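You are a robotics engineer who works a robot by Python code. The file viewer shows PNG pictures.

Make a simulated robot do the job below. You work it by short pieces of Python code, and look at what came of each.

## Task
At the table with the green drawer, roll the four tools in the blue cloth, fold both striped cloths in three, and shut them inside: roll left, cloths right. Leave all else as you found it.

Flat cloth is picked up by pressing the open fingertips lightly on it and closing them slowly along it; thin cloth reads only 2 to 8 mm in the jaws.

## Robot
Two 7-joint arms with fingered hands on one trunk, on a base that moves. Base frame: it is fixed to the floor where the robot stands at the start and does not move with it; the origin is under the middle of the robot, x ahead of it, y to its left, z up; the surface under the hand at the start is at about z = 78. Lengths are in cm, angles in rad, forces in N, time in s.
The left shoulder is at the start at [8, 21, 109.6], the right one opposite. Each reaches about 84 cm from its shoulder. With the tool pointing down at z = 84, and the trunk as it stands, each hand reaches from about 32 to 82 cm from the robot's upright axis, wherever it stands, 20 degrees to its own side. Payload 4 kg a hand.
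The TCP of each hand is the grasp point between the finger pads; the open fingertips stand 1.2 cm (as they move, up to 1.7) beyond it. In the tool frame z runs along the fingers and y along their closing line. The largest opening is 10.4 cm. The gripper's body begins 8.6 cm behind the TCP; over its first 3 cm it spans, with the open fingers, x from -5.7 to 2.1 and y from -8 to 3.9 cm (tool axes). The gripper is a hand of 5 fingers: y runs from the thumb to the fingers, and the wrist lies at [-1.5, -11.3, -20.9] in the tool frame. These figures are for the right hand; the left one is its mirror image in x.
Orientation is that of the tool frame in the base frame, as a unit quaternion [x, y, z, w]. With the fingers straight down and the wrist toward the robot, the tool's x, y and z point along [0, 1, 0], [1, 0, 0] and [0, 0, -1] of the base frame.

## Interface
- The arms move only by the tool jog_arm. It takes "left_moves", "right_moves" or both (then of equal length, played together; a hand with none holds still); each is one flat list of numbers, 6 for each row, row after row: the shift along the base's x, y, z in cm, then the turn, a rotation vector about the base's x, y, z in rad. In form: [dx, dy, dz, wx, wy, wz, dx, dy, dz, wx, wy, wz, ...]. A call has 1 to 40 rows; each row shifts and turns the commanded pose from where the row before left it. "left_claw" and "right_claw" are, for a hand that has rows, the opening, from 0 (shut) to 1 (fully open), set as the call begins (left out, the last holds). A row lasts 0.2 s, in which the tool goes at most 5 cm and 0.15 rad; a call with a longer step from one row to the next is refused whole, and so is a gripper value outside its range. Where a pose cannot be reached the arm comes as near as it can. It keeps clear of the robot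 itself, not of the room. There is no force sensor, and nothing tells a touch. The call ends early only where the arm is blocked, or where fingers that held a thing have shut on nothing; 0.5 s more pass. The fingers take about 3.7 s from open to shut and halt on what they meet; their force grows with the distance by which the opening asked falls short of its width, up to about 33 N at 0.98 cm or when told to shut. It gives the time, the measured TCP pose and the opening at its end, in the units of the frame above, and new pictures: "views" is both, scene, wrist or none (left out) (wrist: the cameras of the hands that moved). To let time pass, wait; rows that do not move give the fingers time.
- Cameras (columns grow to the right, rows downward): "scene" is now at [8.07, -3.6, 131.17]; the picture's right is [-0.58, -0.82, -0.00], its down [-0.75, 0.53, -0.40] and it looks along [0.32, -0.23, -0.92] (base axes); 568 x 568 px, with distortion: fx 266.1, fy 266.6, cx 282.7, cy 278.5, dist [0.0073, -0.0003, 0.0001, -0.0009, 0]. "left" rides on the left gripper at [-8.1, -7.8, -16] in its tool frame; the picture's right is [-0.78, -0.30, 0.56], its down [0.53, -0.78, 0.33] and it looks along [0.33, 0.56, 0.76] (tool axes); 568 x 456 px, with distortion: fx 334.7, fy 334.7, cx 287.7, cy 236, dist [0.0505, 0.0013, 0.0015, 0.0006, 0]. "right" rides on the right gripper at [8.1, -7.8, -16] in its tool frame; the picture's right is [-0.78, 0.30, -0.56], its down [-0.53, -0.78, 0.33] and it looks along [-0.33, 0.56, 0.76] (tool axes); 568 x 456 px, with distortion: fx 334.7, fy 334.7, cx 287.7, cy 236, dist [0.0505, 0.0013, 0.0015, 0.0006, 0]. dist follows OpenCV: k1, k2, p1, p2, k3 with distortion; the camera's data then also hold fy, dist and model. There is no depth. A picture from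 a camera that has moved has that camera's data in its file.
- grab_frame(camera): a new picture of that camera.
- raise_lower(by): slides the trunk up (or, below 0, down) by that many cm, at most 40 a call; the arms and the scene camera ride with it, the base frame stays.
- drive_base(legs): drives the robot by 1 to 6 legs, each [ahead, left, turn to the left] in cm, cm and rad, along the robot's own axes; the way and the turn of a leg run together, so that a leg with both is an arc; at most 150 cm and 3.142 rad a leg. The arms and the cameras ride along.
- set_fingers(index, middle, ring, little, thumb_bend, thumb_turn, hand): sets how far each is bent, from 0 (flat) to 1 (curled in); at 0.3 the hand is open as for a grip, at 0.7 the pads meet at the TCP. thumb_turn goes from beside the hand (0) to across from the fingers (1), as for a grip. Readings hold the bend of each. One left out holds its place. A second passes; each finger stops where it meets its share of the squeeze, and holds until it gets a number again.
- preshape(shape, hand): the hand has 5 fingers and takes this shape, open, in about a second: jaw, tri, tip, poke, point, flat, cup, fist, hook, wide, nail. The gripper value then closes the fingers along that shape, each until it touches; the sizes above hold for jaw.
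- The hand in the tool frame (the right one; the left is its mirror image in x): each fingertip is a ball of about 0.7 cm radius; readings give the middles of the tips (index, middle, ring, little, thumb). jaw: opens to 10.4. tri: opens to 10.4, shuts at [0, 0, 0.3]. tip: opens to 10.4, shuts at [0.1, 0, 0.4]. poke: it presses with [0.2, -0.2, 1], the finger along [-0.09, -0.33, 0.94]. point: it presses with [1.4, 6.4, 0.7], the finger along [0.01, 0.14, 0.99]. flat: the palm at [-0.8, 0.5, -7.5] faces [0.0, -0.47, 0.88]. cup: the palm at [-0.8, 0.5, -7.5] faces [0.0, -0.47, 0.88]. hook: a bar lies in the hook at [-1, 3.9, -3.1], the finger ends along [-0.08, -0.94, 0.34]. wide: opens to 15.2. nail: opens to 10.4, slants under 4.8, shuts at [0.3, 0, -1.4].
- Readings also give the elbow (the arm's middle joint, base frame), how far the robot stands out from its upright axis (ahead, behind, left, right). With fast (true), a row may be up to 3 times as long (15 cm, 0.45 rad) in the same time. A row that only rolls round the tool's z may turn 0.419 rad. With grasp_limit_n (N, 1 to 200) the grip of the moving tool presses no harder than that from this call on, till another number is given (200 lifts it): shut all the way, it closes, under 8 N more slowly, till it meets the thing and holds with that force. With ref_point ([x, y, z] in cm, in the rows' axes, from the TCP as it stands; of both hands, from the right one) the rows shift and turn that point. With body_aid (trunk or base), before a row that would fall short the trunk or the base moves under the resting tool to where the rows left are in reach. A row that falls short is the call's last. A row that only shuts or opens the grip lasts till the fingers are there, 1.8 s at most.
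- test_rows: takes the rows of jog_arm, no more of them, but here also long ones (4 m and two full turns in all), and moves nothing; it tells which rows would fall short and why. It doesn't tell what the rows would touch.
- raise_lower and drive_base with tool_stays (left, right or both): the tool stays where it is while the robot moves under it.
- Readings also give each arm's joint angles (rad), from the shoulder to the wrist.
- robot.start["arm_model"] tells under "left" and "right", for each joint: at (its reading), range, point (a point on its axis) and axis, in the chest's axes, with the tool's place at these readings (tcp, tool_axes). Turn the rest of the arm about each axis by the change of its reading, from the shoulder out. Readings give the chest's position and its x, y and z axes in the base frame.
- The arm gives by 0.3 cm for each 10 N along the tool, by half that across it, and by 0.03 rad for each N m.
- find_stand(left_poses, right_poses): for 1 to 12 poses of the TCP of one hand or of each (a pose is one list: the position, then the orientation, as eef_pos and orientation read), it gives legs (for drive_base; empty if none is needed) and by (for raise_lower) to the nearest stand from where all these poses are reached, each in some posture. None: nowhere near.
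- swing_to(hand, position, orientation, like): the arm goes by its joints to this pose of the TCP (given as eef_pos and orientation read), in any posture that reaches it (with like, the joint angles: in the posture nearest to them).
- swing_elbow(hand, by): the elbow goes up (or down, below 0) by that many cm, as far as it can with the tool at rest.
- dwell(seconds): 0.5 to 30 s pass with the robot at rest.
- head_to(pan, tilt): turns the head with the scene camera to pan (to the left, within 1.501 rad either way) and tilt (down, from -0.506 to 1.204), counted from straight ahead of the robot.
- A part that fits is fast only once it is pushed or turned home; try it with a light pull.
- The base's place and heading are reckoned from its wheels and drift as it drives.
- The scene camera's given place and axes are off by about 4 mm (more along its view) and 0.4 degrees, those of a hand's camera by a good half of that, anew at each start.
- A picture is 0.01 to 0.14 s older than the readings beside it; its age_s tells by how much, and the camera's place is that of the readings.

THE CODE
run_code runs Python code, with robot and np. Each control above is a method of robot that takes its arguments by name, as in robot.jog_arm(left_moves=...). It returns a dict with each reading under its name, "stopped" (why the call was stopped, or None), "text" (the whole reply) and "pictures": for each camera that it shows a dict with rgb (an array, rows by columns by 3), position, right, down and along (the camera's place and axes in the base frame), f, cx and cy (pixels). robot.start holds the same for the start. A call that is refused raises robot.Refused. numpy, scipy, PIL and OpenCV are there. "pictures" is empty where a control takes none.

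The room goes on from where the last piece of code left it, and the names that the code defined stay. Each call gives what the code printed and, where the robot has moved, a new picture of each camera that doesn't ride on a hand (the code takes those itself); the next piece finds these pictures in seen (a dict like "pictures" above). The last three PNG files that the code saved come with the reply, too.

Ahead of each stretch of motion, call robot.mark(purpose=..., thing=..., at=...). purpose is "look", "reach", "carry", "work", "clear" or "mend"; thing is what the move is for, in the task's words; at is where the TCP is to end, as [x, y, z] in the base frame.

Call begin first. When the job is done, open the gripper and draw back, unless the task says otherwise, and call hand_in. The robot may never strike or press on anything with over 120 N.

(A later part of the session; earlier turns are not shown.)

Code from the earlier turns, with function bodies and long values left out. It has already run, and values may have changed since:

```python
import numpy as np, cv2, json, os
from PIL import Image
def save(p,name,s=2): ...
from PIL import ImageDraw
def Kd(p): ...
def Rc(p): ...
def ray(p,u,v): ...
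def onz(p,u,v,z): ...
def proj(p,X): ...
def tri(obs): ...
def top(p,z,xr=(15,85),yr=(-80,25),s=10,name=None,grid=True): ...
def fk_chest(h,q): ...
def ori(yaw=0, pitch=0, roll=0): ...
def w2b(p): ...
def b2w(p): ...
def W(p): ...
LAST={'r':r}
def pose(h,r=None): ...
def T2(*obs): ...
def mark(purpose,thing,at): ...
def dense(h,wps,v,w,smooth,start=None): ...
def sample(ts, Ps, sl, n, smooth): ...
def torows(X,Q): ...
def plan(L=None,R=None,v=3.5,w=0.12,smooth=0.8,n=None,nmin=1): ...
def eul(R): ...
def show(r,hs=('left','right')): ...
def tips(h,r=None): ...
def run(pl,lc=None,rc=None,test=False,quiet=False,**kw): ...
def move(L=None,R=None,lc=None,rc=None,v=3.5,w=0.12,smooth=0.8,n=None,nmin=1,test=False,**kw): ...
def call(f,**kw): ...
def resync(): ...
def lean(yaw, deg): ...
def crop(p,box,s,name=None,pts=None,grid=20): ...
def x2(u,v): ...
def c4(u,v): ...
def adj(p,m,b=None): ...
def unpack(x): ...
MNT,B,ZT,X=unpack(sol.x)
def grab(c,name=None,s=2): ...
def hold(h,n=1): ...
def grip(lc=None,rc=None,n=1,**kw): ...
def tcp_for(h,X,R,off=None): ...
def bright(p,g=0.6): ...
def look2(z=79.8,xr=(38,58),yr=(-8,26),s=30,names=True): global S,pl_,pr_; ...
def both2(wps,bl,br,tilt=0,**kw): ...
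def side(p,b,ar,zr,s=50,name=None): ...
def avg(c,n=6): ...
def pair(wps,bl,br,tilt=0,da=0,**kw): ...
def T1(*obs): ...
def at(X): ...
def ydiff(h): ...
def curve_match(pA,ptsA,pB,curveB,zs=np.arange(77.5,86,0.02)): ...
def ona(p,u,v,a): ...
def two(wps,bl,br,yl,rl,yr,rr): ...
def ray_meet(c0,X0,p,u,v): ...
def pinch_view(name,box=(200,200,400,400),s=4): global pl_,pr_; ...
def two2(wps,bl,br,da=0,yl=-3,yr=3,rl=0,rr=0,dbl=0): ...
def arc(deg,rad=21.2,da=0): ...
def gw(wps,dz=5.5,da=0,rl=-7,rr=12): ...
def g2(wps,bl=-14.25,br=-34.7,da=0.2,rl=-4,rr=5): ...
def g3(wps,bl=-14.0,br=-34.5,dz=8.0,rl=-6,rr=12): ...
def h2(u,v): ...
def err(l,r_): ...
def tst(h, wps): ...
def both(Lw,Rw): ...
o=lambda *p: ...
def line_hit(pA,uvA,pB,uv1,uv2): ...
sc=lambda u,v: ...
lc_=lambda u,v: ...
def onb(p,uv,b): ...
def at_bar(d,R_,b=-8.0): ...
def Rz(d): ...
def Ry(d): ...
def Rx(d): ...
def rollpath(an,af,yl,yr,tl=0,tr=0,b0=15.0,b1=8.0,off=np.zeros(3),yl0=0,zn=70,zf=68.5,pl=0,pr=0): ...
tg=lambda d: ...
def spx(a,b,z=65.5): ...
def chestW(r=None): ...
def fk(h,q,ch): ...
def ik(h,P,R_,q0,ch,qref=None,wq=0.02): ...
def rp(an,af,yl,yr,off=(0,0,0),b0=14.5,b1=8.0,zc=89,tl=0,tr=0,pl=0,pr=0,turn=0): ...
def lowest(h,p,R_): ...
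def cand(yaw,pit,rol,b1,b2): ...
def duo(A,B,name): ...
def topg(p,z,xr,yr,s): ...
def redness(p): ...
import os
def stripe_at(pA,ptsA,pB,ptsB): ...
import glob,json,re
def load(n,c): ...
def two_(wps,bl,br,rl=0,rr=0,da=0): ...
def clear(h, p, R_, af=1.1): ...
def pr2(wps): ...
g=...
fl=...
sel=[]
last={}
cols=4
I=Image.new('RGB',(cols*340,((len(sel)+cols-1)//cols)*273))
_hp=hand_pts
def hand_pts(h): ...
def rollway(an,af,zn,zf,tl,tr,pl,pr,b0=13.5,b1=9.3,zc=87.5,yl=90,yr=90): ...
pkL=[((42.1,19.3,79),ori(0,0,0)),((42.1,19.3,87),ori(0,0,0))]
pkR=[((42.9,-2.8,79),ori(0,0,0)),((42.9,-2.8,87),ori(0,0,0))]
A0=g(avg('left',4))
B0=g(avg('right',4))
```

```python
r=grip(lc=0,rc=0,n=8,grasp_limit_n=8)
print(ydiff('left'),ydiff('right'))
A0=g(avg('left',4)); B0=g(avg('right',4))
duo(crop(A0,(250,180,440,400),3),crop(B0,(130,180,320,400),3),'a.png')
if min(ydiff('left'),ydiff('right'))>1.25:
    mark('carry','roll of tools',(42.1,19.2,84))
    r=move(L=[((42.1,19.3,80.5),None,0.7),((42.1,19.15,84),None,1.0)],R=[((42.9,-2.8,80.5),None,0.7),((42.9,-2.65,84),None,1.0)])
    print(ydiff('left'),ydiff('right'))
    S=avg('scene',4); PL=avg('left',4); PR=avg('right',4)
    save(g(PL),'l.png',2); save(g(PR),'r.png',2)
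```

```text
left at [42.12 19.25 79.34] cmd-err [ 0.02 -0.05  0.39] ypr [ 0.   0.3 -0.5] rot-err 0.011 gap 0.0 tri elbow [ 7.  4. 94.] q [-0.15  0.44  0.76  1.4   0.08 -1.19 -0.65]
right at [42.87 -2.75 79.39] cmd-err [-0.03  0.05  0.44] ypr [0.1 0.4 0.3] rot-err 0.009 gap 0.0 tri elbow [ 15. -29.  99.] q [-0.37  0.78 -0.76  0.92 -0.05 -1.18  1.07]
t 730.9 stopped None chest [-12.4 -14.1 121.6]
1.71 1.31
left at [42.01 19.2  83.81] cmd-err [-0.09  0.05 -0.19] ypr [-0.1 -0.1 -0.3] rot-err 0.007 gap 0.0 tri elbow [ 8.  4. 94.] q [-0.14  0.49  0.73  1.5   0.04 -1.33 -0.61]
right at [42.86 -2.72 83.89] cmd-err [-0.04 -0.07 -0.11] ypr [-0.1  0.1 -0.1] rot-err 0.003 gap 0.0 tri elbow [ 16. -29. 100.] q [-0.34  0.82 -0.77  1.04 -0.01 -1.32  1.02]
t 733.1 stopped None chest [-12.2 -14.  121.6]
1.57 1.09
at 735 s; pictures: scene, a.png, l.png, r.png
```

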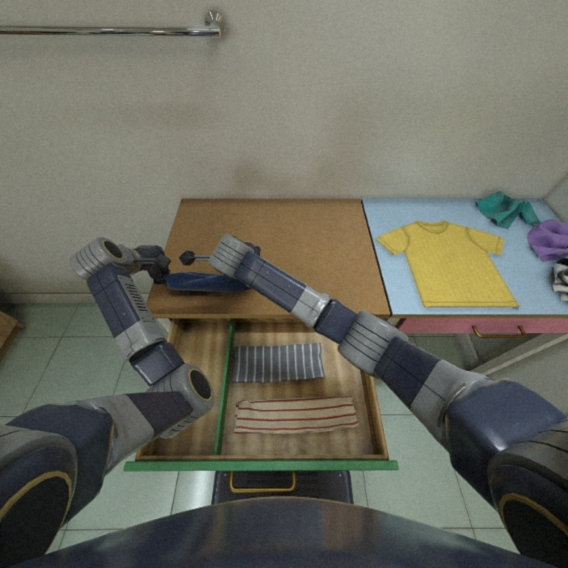

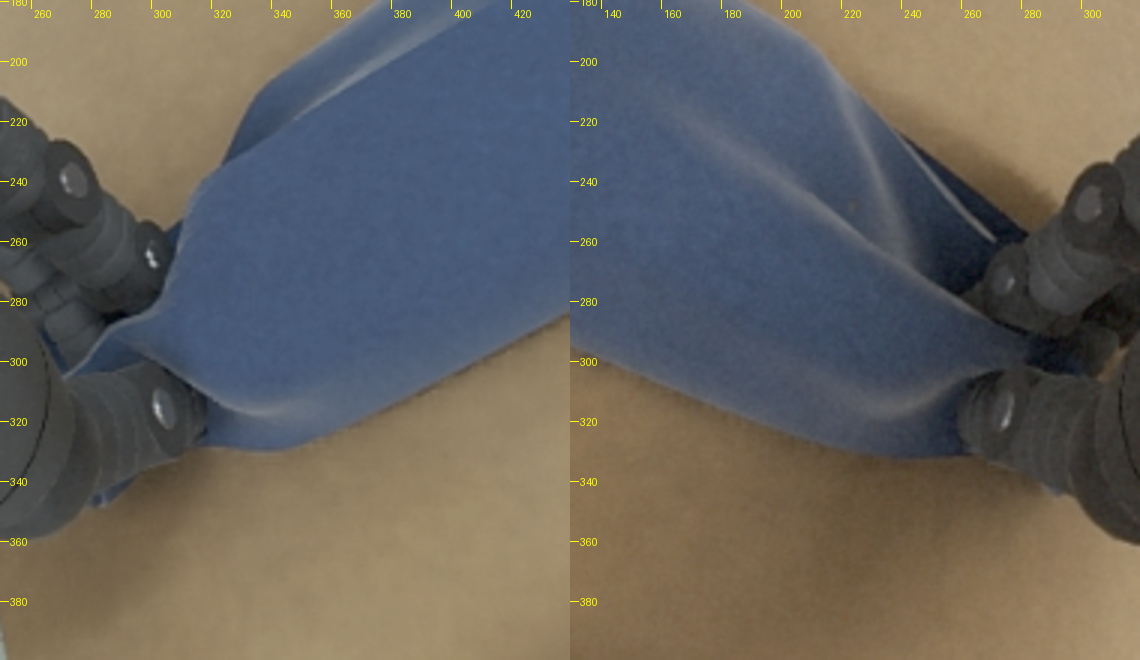

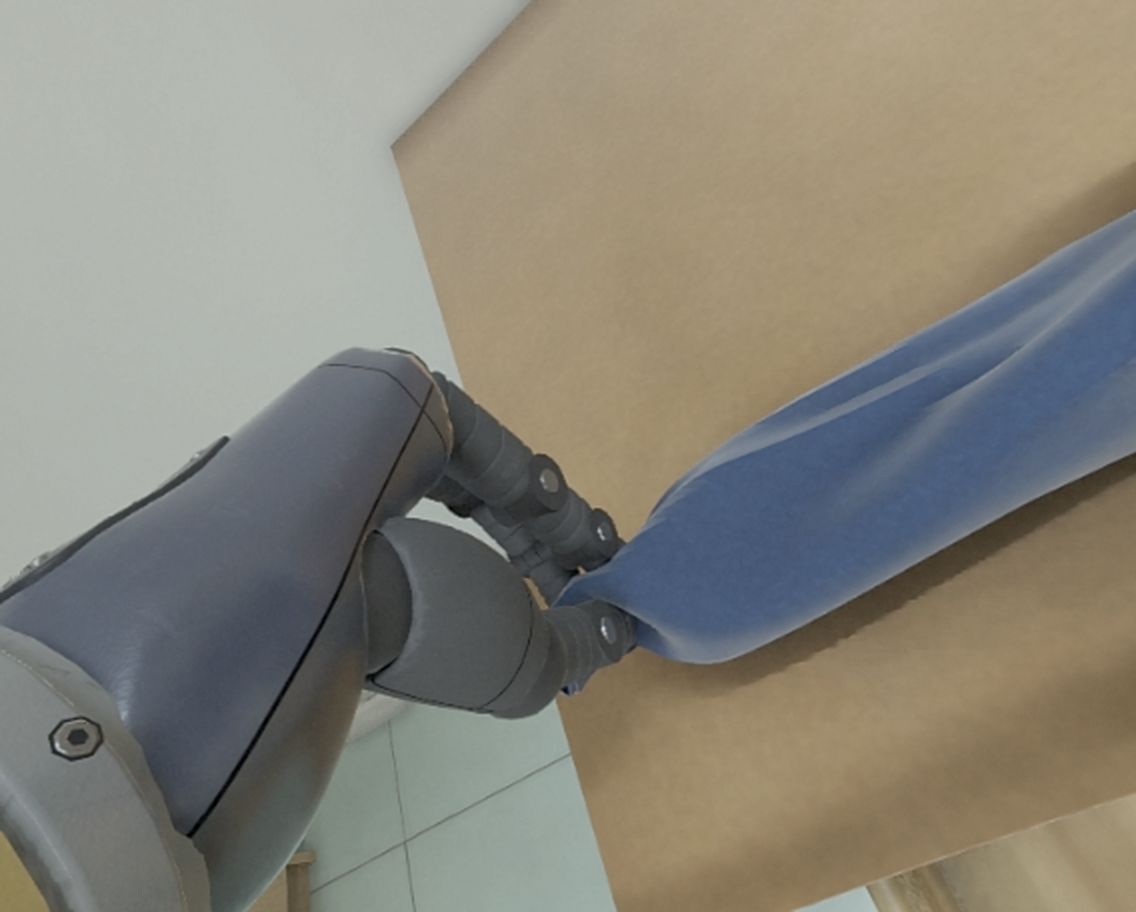

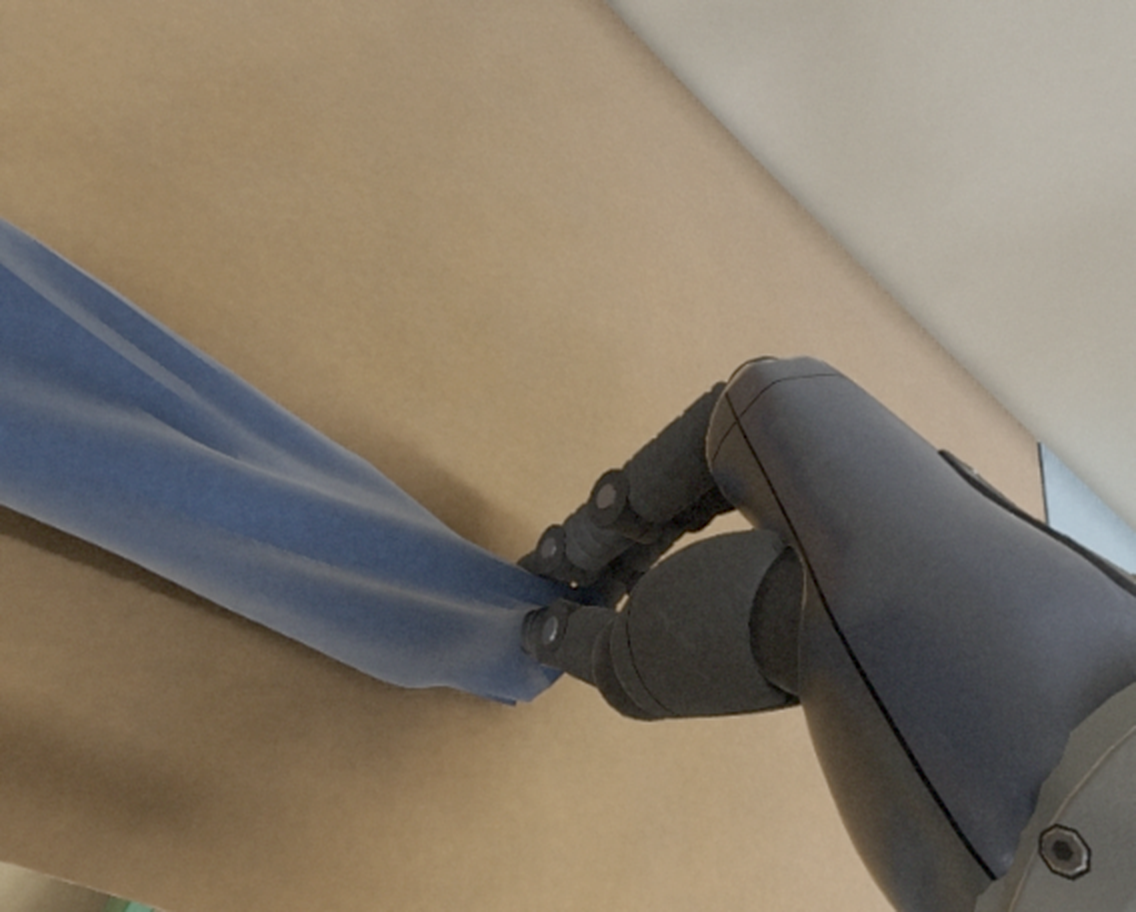

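```python
print(LAST['r']['right_fingertips'],LAST['r']['left_fingertips'])
E=np.array([42.8,-5,79.3]); c_=[]
for f in glob.glob('pics/*_left.json')+glob.glob('pics/*_right.json'):
    n=int(re.findall(r'\d+',f)[0]); cam=f.split('_')[1][:-5]
    if n<546: continue
    j=json.load(open(f)); pos=b2w(np.array(j['position']))
    if pos[1]>-8 or np.linalg.norm(pos-E)>38: continue
    j['rgb']=np.zeros((456,568,3),'u1'); p=adj(W(j),MNT[cam]); u,v=proj(p,E)[0]
    if 20<u<548 and 20<v<436: c_.append((round(float(np.linalg.norm(pos-E))),n,cam,int(u),int(v),pos.round(0).tolist()))
c_.sort(); grp={}
for x in c_: grp.setdefault((x[2],tuple(x[5])),[]).append(x)
G_=[v for v in grp.values()][:12]; print([(v[0],len(v)) for v in G_])
I=Image.new('RGB',(4*330,3*330))
for i,v in enumerate(G_):
    ims=[np.array(Image.open(f'pics/{x[1]:03d}_{x[2]}.png').convert('RGB')).astype(float) for x in v[:6]]
    im=(255*(np.mean(ims,0)/255)**0.45).astype('u1'); _,n,cam,u,w,pos=v[0]; h=int(55*25/v[0][0])
    t=Image.fromarray(im).crop((u-h,w-h,u+h,w+h)).resize((330,330),Image.BICUBIC); ImageDraw.Draw(t).text((2,2),f'{n}{cam}{pos}',fill=(255,0,0)); I.paste(t,((i%4)*330,(i//4)*330))
I.save('a.png')
crop(g(S),(140,240,280,310),8,'s.png')
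```

```text
[[0.89, 0.28, 0.41], [-0.96, 0.15, 0.31], [-2.51, -0.29, -6.56], [-3.68, -0.48, -7.18], [-0.01, -0.88, 0.44]] [[-0.87, 0.37, 0.59], [0.92, 0.51, 0.34], [2.55, -0.38, -6.44], [3.69, -0.62, -7.0], [-0.01, -1.13, 0.38]]
[((24, 840, 'left', 192, 425, [30.0, -22.0, 91.0]), 2), ((26, 1483, 'left', 344, 292, [43.0, -10.0, 105.0]), 4), ((27, 872, 'left', 119, 422, [37.0, -24.0, 96.0]), 1), ((27, 876, 'left', 118, 403, [36.0, -24.0, 96.0]), 1), ((28, 1729, 'left', 233, 431, [39.0, -24.0, 100.0]), 5), ((28, 1762, 'left', 222, 406, [40.0, -24.0, 100.0]), 4), ((29, 724, 'left', 260, 382, [31.0, -16.0, 104.0]), 5), ((29, 1515, 'left', 225, 106, [15.0, -12.0, 80.0]), 4), ((31, 1893, 'left', 140, 53, [16.0, -14.0, 92.0]), 3), ((32, 556, 'left', 346, 344, [38.0, -15.0, 109.0]), 9), ((32, 1500, 'left', 274, 156, [11.0, -11.0, 85.0]), 4), ((33, 1777, 'left', 249, 357, [34.0, -24.0, 104.0]), 4)]
at 735 s; pictures: a.png, s.png
```

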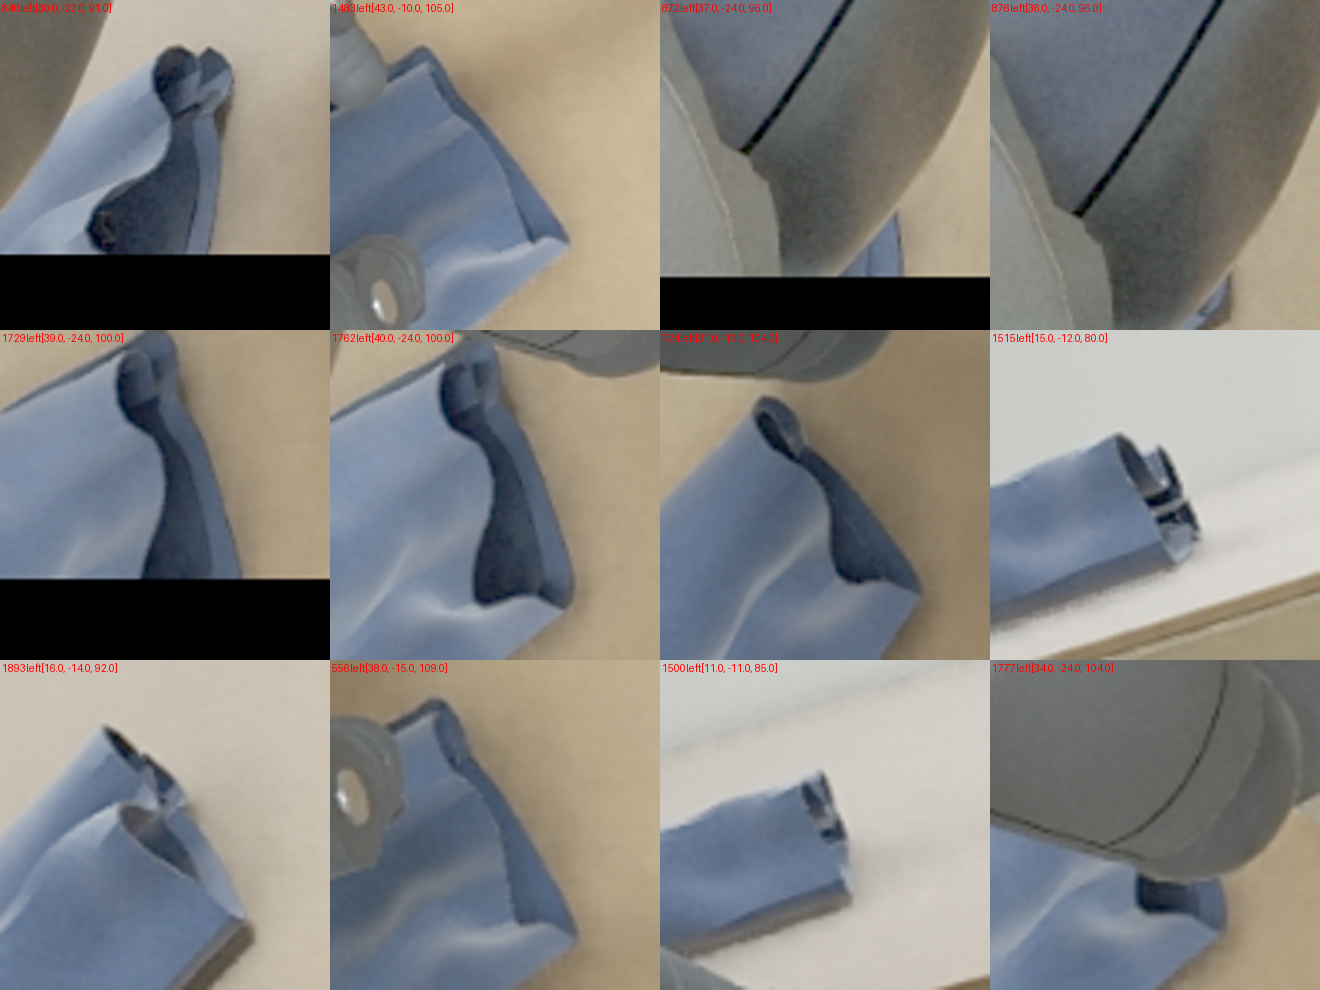

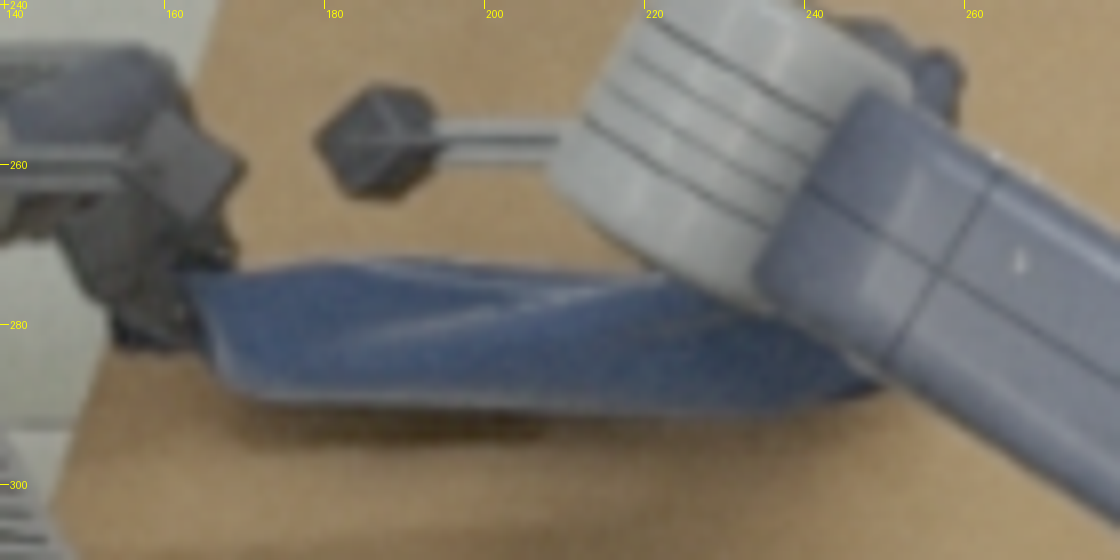

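```python
I=Image.new('RGB',(3*440,4*300))
for i,n in enumerate((336,349,357,368,389,401,424,435,450,467,507,545)):
    p=load(n,'scene'); p=dict(p,rgb=(255*(p['rgb']/255.)**0.55).astype('u1'))
    t=top(p,79,xr=(32,66),yr=(-18,32),s=8.8); ImageDraw.Draw(t).text((200,20),str(n),fill=(255,0,0)); I.paste(t,((i%3)*440,(i//3)*300))
I.save('a.png')
def zoom(ns,cam,box,s):
    im=np.mean([np.array(Image.open(f'pics/{n:03d}_{cam}.png').convert('RGB')).astype(float) for n in ns],0)
    return Image.fromarray((255*(im/255)**0.4).astype('u1')).crop(box).resize(((box[2]-box[0])*s,(box[3]-box[1])*s),Image.BICUBIC)
duo(zoom([840,841],'left',(160,376,240,456),7),zoom([1762,1763,1764,1765],'left',(185,356,265,456),7),'b.png')
```

```text
at 735 s; pictures: a.png, b.png
```

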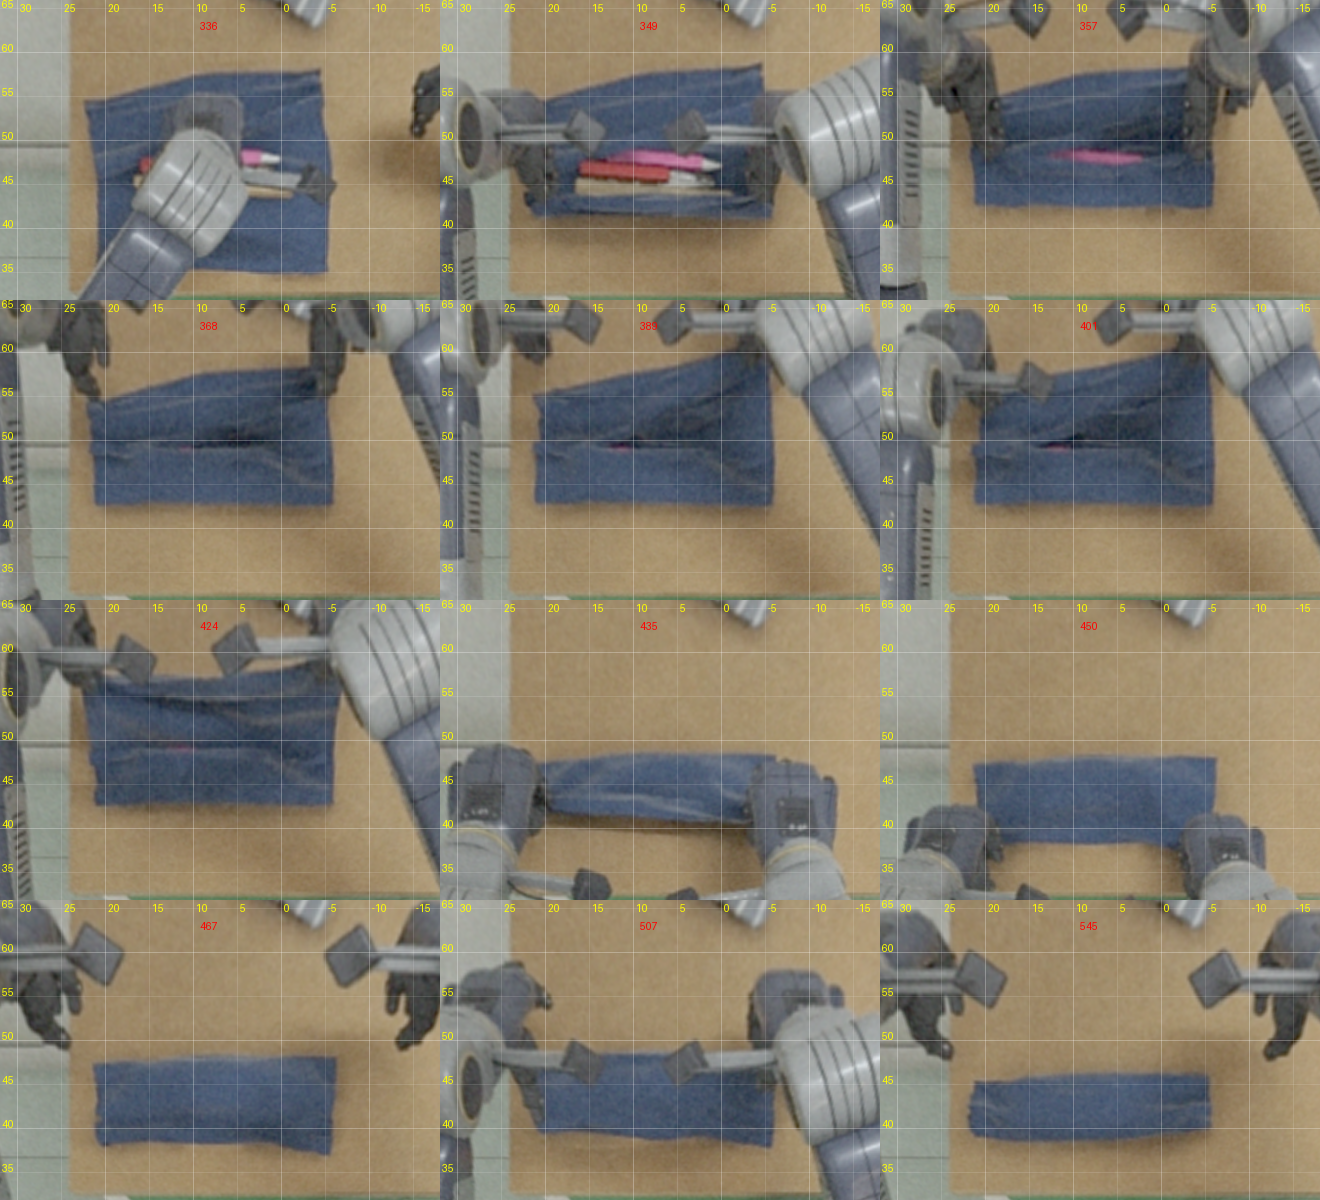

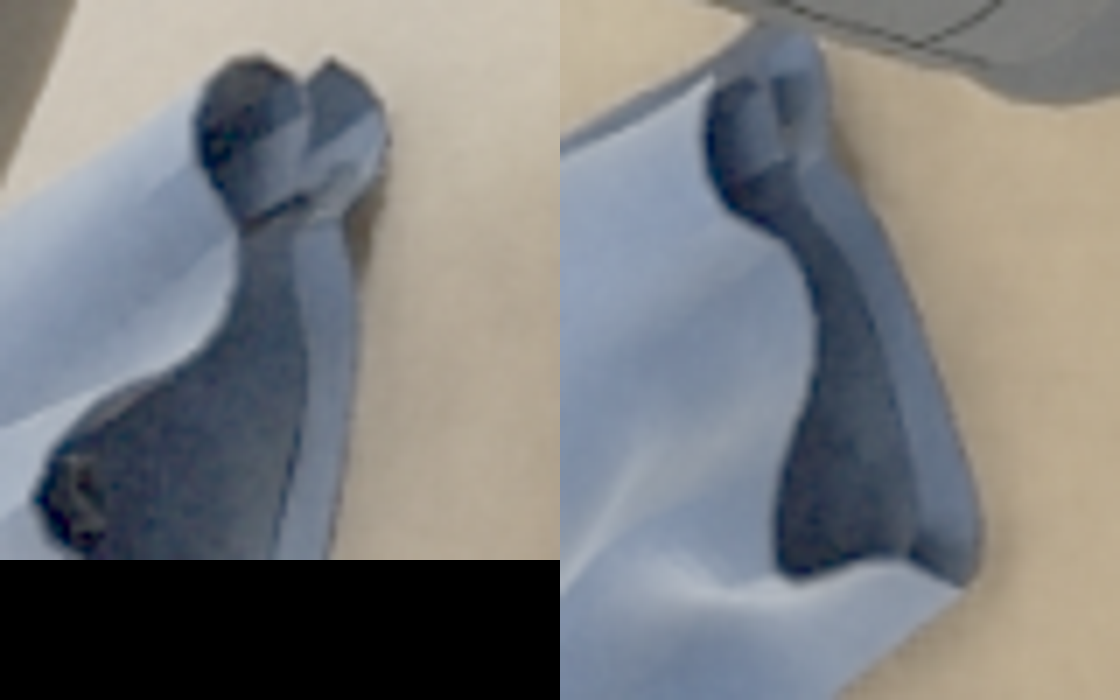

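```python
gg=lambda p:dict(p,rgb=(255*(p['rgb']/255.)**0.55).astype('u1'))
PR=avg('right',8); PL=avg('left',8)
duo(crop(gg(load(524,'right')),(0,100,330,400),2),crop(gg(PR),(0,100,330,400),2),'a.png')
duo(crop(gg(load(523,'left')),(238,90,568,390),2),crop(gg(PL),(238,90,568,390),2),'b.png')
print(ydiff('left'),ydiff('right'))
```

```text
1.57 1.09
at 741 s; pictures: a.png, b.png
```

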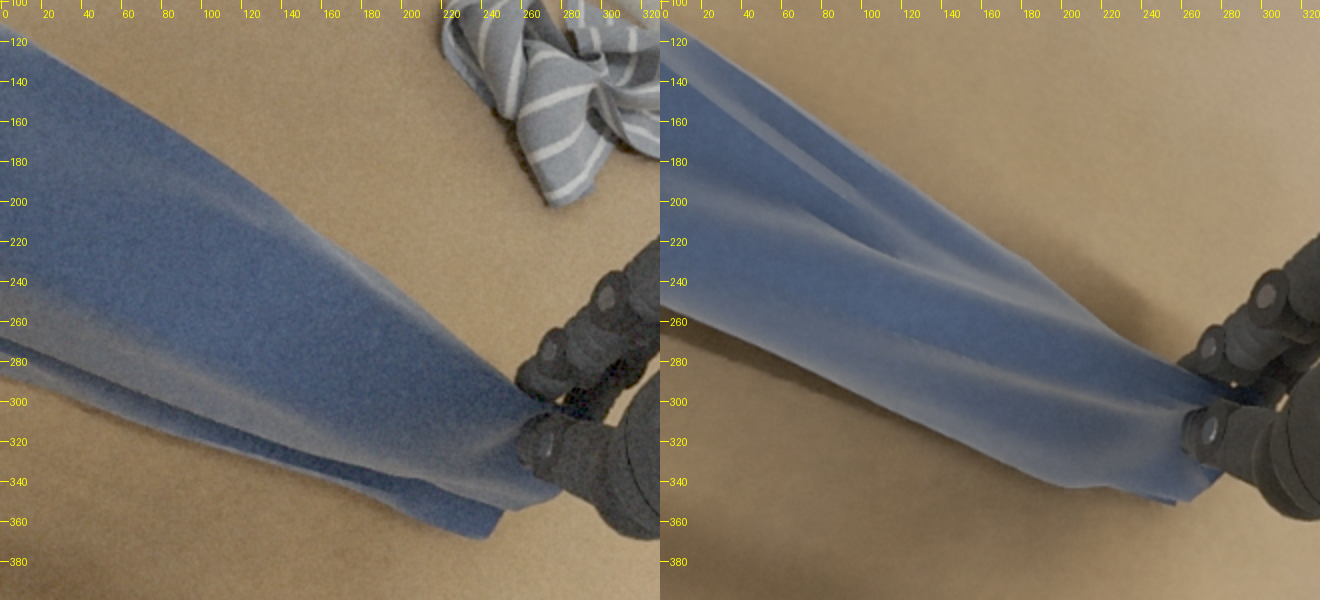

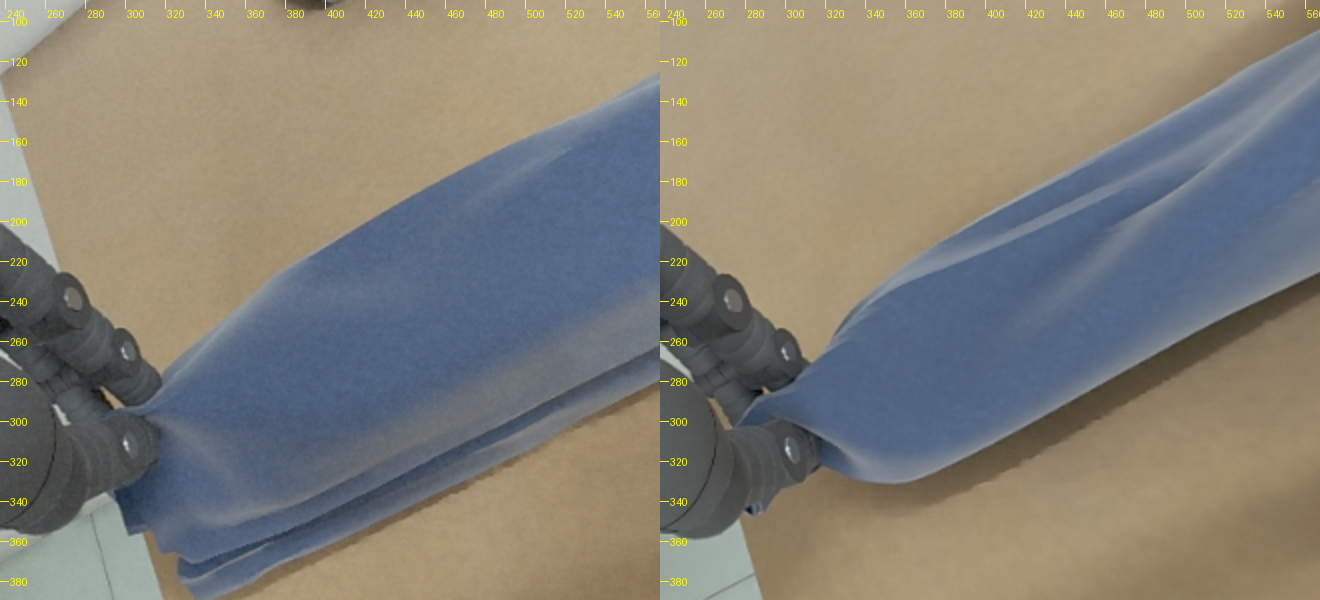

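```python
S=avg('scene',6)
sc=lambda u,v:(140+u/8-0.5,240+v/8-0.5)
cl=lambda u,v:(238+(u-660)/2-0.5,90+v/2-0.5); cr=lambda u,v:((u-660)/2-0.5,100+v/2-0.5)
for uv in ((920,478),(1050,412),(1200,330)): print('L',line_hit(PL,cl(*uv),S,sc(270,398),sc(750,415)).round(1))
for uv in ((700,325),(850,385),(1000,458),(1060,485)): print('R',line_hit(PR,cr(*uv),S,sc(270,398),sc(750,415)).round(1))
crop(gg(S),(140,240,280,310),8,'s.png')
```

```text
L [38.8 16.4 81.9]
L [38.9 12.7 81.5]
L [39.3  8.6 80.6]
R [39.2  9.  80.8]
R [39.6  5.7 79.8]
R [39.8  1.3 79.3]
R [39.9 -0.8 78.9]
at 746 s; pictures: s.png
```

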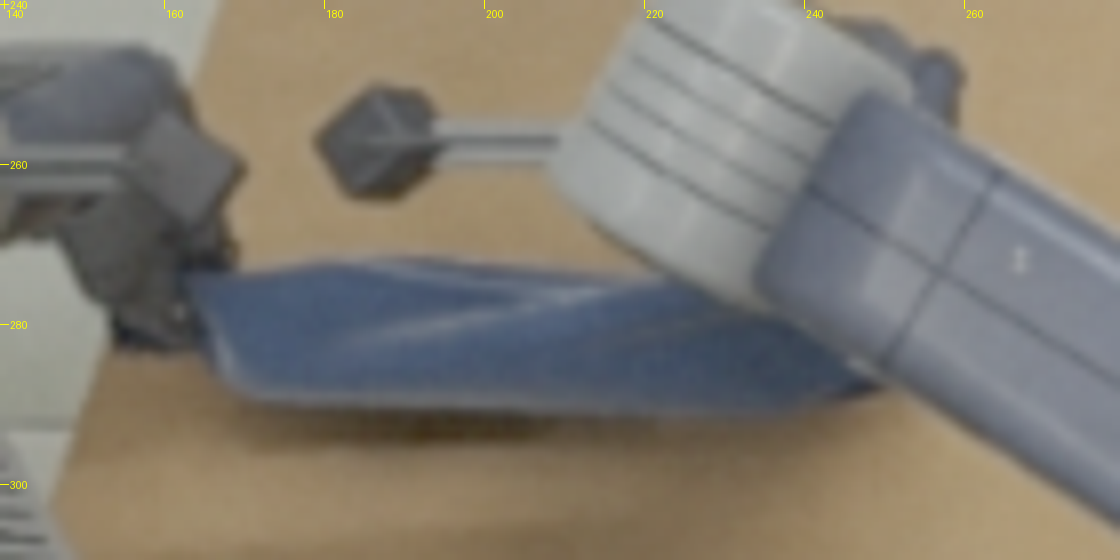

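```python
mark('mend','roll of tools',(41.4,-2.8,82.8))
r=move(L=[((42.1,19.2,82),None),((42.1,19.3,80.2),None)],R=[((42.4,-2.7,82),None),((41.6,-2.8,80.0),None)],v=0.9)
r=move(R=[((41.5,-2.8,80.6),None)],rc=3.2,n=5)
r=move(R=[((41.3,-2.9,83.2),None)],v=1.5)
print(ydiff('left'))
S=avg('scene',4); PL=avg('left',4); PR=avg('right',6)
save(gg(PR),'r.png',2)
duo(topg(gg(PL),79.5,(35,50),(7,23),36),topg(gg(PR),79.3,(35,50),(-8,8),36),'t.png')
```

```text
left at [42.01 19.31 80.07] cmd-err [-0.09  0.01 -0.13] ypr [-0.1 -0.1 -0.3] rot-err 0.007 gap 0.0 tri elbow [ 7.  4. 94.] q [-0.14  0.44  0.74  1.42  0.08 -1.22 -0.64]
right at [41.54 -2.87 79.92] cmd-err [-0.06 -0.07 -0.08] ypr [ 0.   0.1 -0.1] rot-err 0.002 gap 0.0 tri elbow [ 14. -30.  99.] q [-0.35  0.75 -0.78  1.01 -0.06 -1.24  1.08]
t 747.8 stopped None chest [-12.2 -14.  121.6]
right at [41.49 -2.86 80.57] cmd-err [-0.01 -0.06 -0.03] ypr [ 0.   0.1 -0.1] rot-err 0.002 gap 3.13 tri elbow [ 14. -30.  99.] q [-0.35  0.75 -0.78  1.02 -0.06 -1.26  1.07]
t 750.0 stopped None chest [-12.2 -14.  121.6]
right at [41.28 -3.01 83.16] cmd-err [-0.02 -0.11 -0.04] ypr [ 0.   0.1 -0.1] rot-err 0.002 gap 3.13 tri elbow [ 15. -30.  99.] q [-0.34  0.77 -0.77  1.1  -0.05 -1.34  1.04]
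t 751.0 stopped None chest [-12.2 -14.  121.6]
1.62
at 751 s; pictures: scene, r.png, t.png
```

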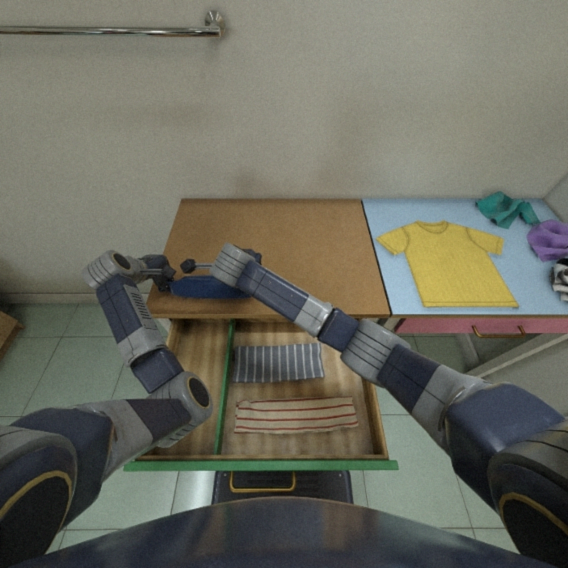

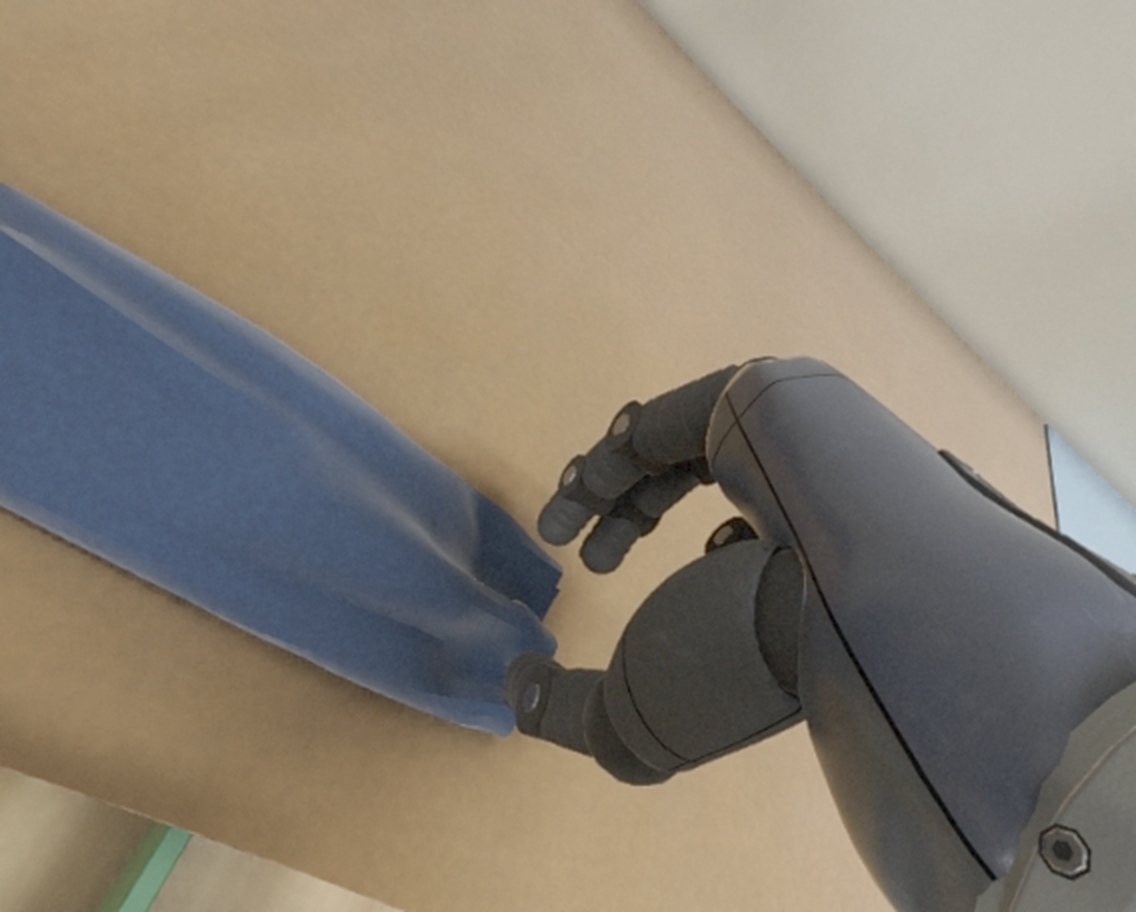

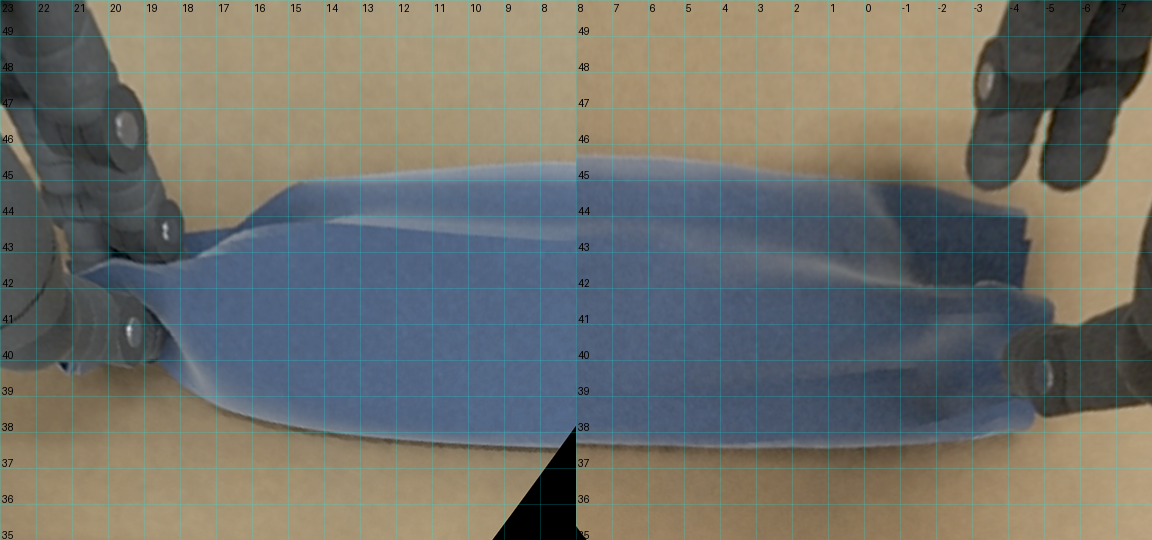

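```python
PR=avg('right',12)
im=PR['rgb'].astype(float); box=(150,200,300,385)
c=im[box[1]:box[3],box[0]:box[2]]; bl=c[...,2]; lo,hi=np.percentile(bl,0.5),np.percentile(bl[c[...,2]>c[...,0]],99.8)
q=dict(PR,rgb=np.clip(255*((im-lo*0.6).clip(0)/(hi*1.1-lo*0.6))**0.7,0,255).astype('u1'))
crop(q,box,6,'a.png',grid=10)
duo(zoom([343,344],'right',(60,130,400,430),2) if os.path.exists('pics/343_right.png') and os.path.exists('pics/344_right.png') else Image.new('RGB',(10,10)),Image.new('RGB',(10,10)),'b.png')
print([f for f in sorted(os.listdir('pics')) if f.endswith('right.png') and 325<=int(f.split('_')[0])<=362])
```

```text
['327_right.png', '328_right.png', '334_right.png', '335_right.png', '341_right.png', '348_right.png', '353_right.png', '356_right.png', '361_right.png']
at 751 s; pictures: a.png, b.png
```

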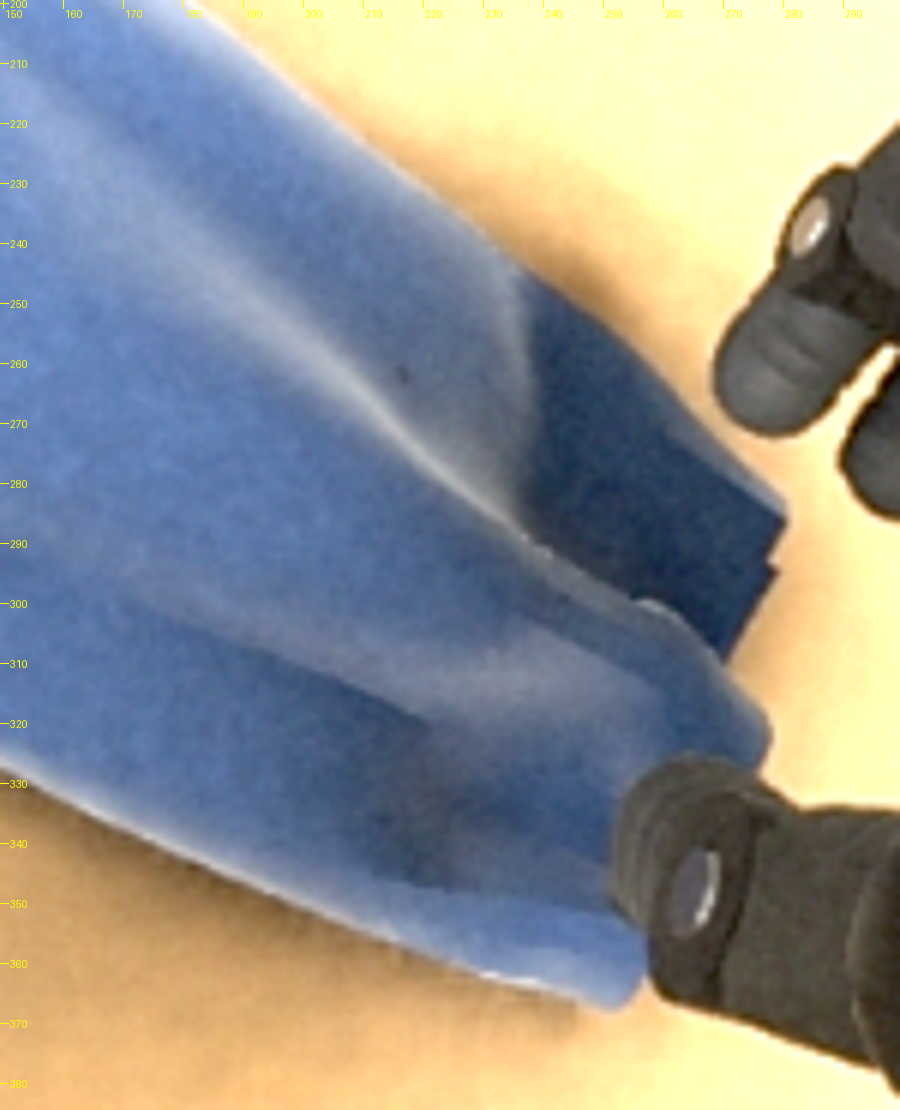

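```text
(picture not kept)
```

```python
A=topg(gg(load(341,'right')),79,(40,54),(-8,14),40); A.save('a.png')
mark('mend','roll of tools',(40.7,-2.8,78.9))
r=move(R=[((40.7,-2.8,81.8),ori(0,0,0),0.9),((40.7,-2.8,78.85),ori(0,0,0),0.9)],rc=3.4)
print(tips('right').round(2)[[0,1,4]])
crop(gg(avg('right',5)),(130,200,340,420),4,'b.png')
```

```text
right at [40.78 -2.83 79.25] cmd-err [ 0.08 -0.03  0.4 ] ypr [0.  0.5 0.1] rot-err 0.009 gap 3.35 tri elbow [ 14. -30.  98.] q [-0.34  0.73 -0.81  1.02 -0.07 -1.24  1.1 ]
t 752.9 stopped None chest [-12.3 -14.1 121.6]
[[43.05 -1.85 78.82]
 [43.1  -3.81 78.88]
 [38.32 -2.8  78.91]]
at 753 s; pictures: scene, a.png, b.png
```

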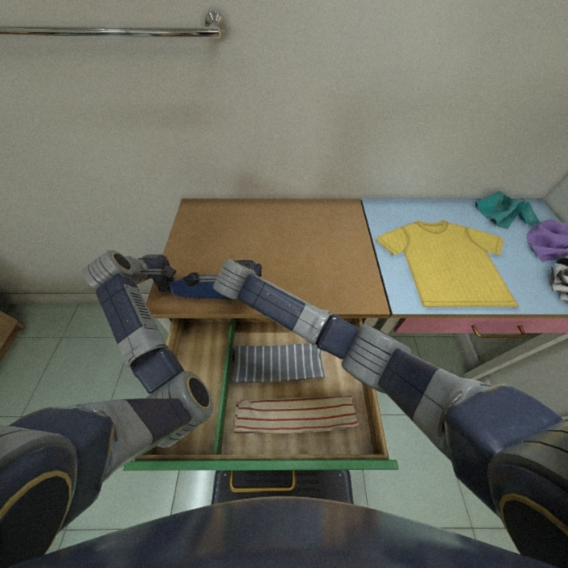

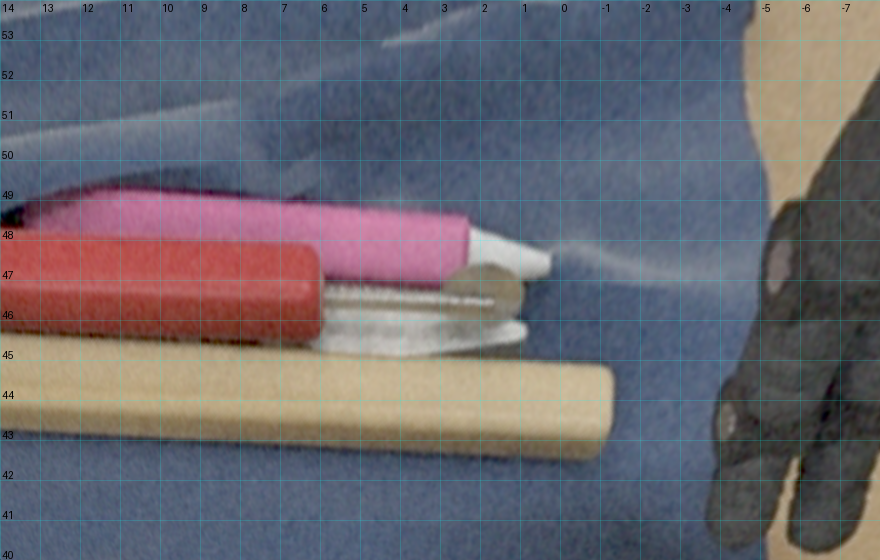

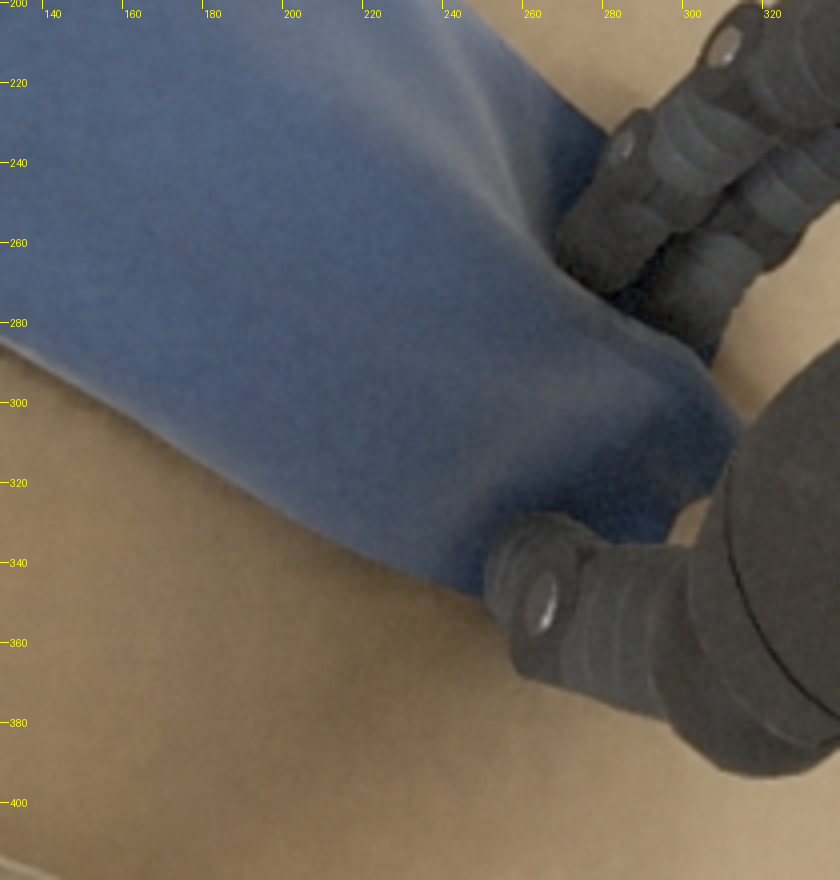

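```python
r=grip(rc=0,n=8,grasp_limit_n=8)
print(ydiff('left'),ydiff('right'),r['right_fingertips'])
B0=gg(avg('right',3))
if ydiff('right')>1.2:
    mark('carry','roll of tools',(42.1,19.2,83))
    r=move(L=[((42.1,19.25,80.8),None,0.4),((42.1,19.2,83),None,0.8)],R=[((40.7,-2.8,80.8),None,0.7),((40.7,-2.7,83.3),None,0.8)])
    print(ydiff('left'),ydiff('right'),r['right_fingertips'])
    S=avg('scene',3); PL=avg('left',2); PR=avg('right',3)
    duo(crop(B0,(0,100,330,400),2),crop(gg(PR),(0,100,330,400),2),'a.png'); save(gg(PL),'l.png',2); crop(gg(S),(140,240,280,310),8,'s.png')
else: crop(B0,(130,200,340,420),4,'a.png')
```

```text
right at [40.77 -2.79 79.33] cmd-err [0.07 0.01 0.48] ypr [0.  0.5 0.2] rot-err 0.010 gap 0.0 tri elbow [ 14. -30.  98.] q [-0.34  0.73 -0.81  1.02 -0.07 -1.24  1.1 ]
t 756.4 stopped None chest [-12.3 -14.  121.6]
1.62 1.42 [[0.95, 0.42, 0.47], [-0.86, 0.49, 0.42], [-2.53, -0.45, -6.43], [-3.68, -0.56, -7.03], [-0.04, -0.97, 0.47]]
left at [42.06 19.3  82.82] cmd-err [-0.04  0.1  -0.18] ypr [-0.1 -0.1 -0.3] rot-err 0.007 gap 0.0 tri elbow [ 8.  4. 94.] q [-0.13  0.47  0.72  1.48  0.06 -1.3  -0.62]
right at [40.61 -2.78 83.21] cmd-err [-0.09 -0.08 -0.09] ypr [-0.1  0.1 -0.1] rot-err 0.003 gap 0.0 tri elbow [ 14. -30.  99.] q [-0.34  0.76 -0.78  1.12 -0.05 -1.35  1.05]
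t 758.3 stopped None chest [-12.2 -14.  121.6]
1.54 1.42 [[0.95, 0.42, 0.47], [-0.86, 0.49, 0.42], [-2.53, -0.45, -6.43], [-3.68, -0.56, -7.03], [-0.04, -0.97, 0.47]]
at 760 s; pictures: scene, a.png, l.png, s.png
```

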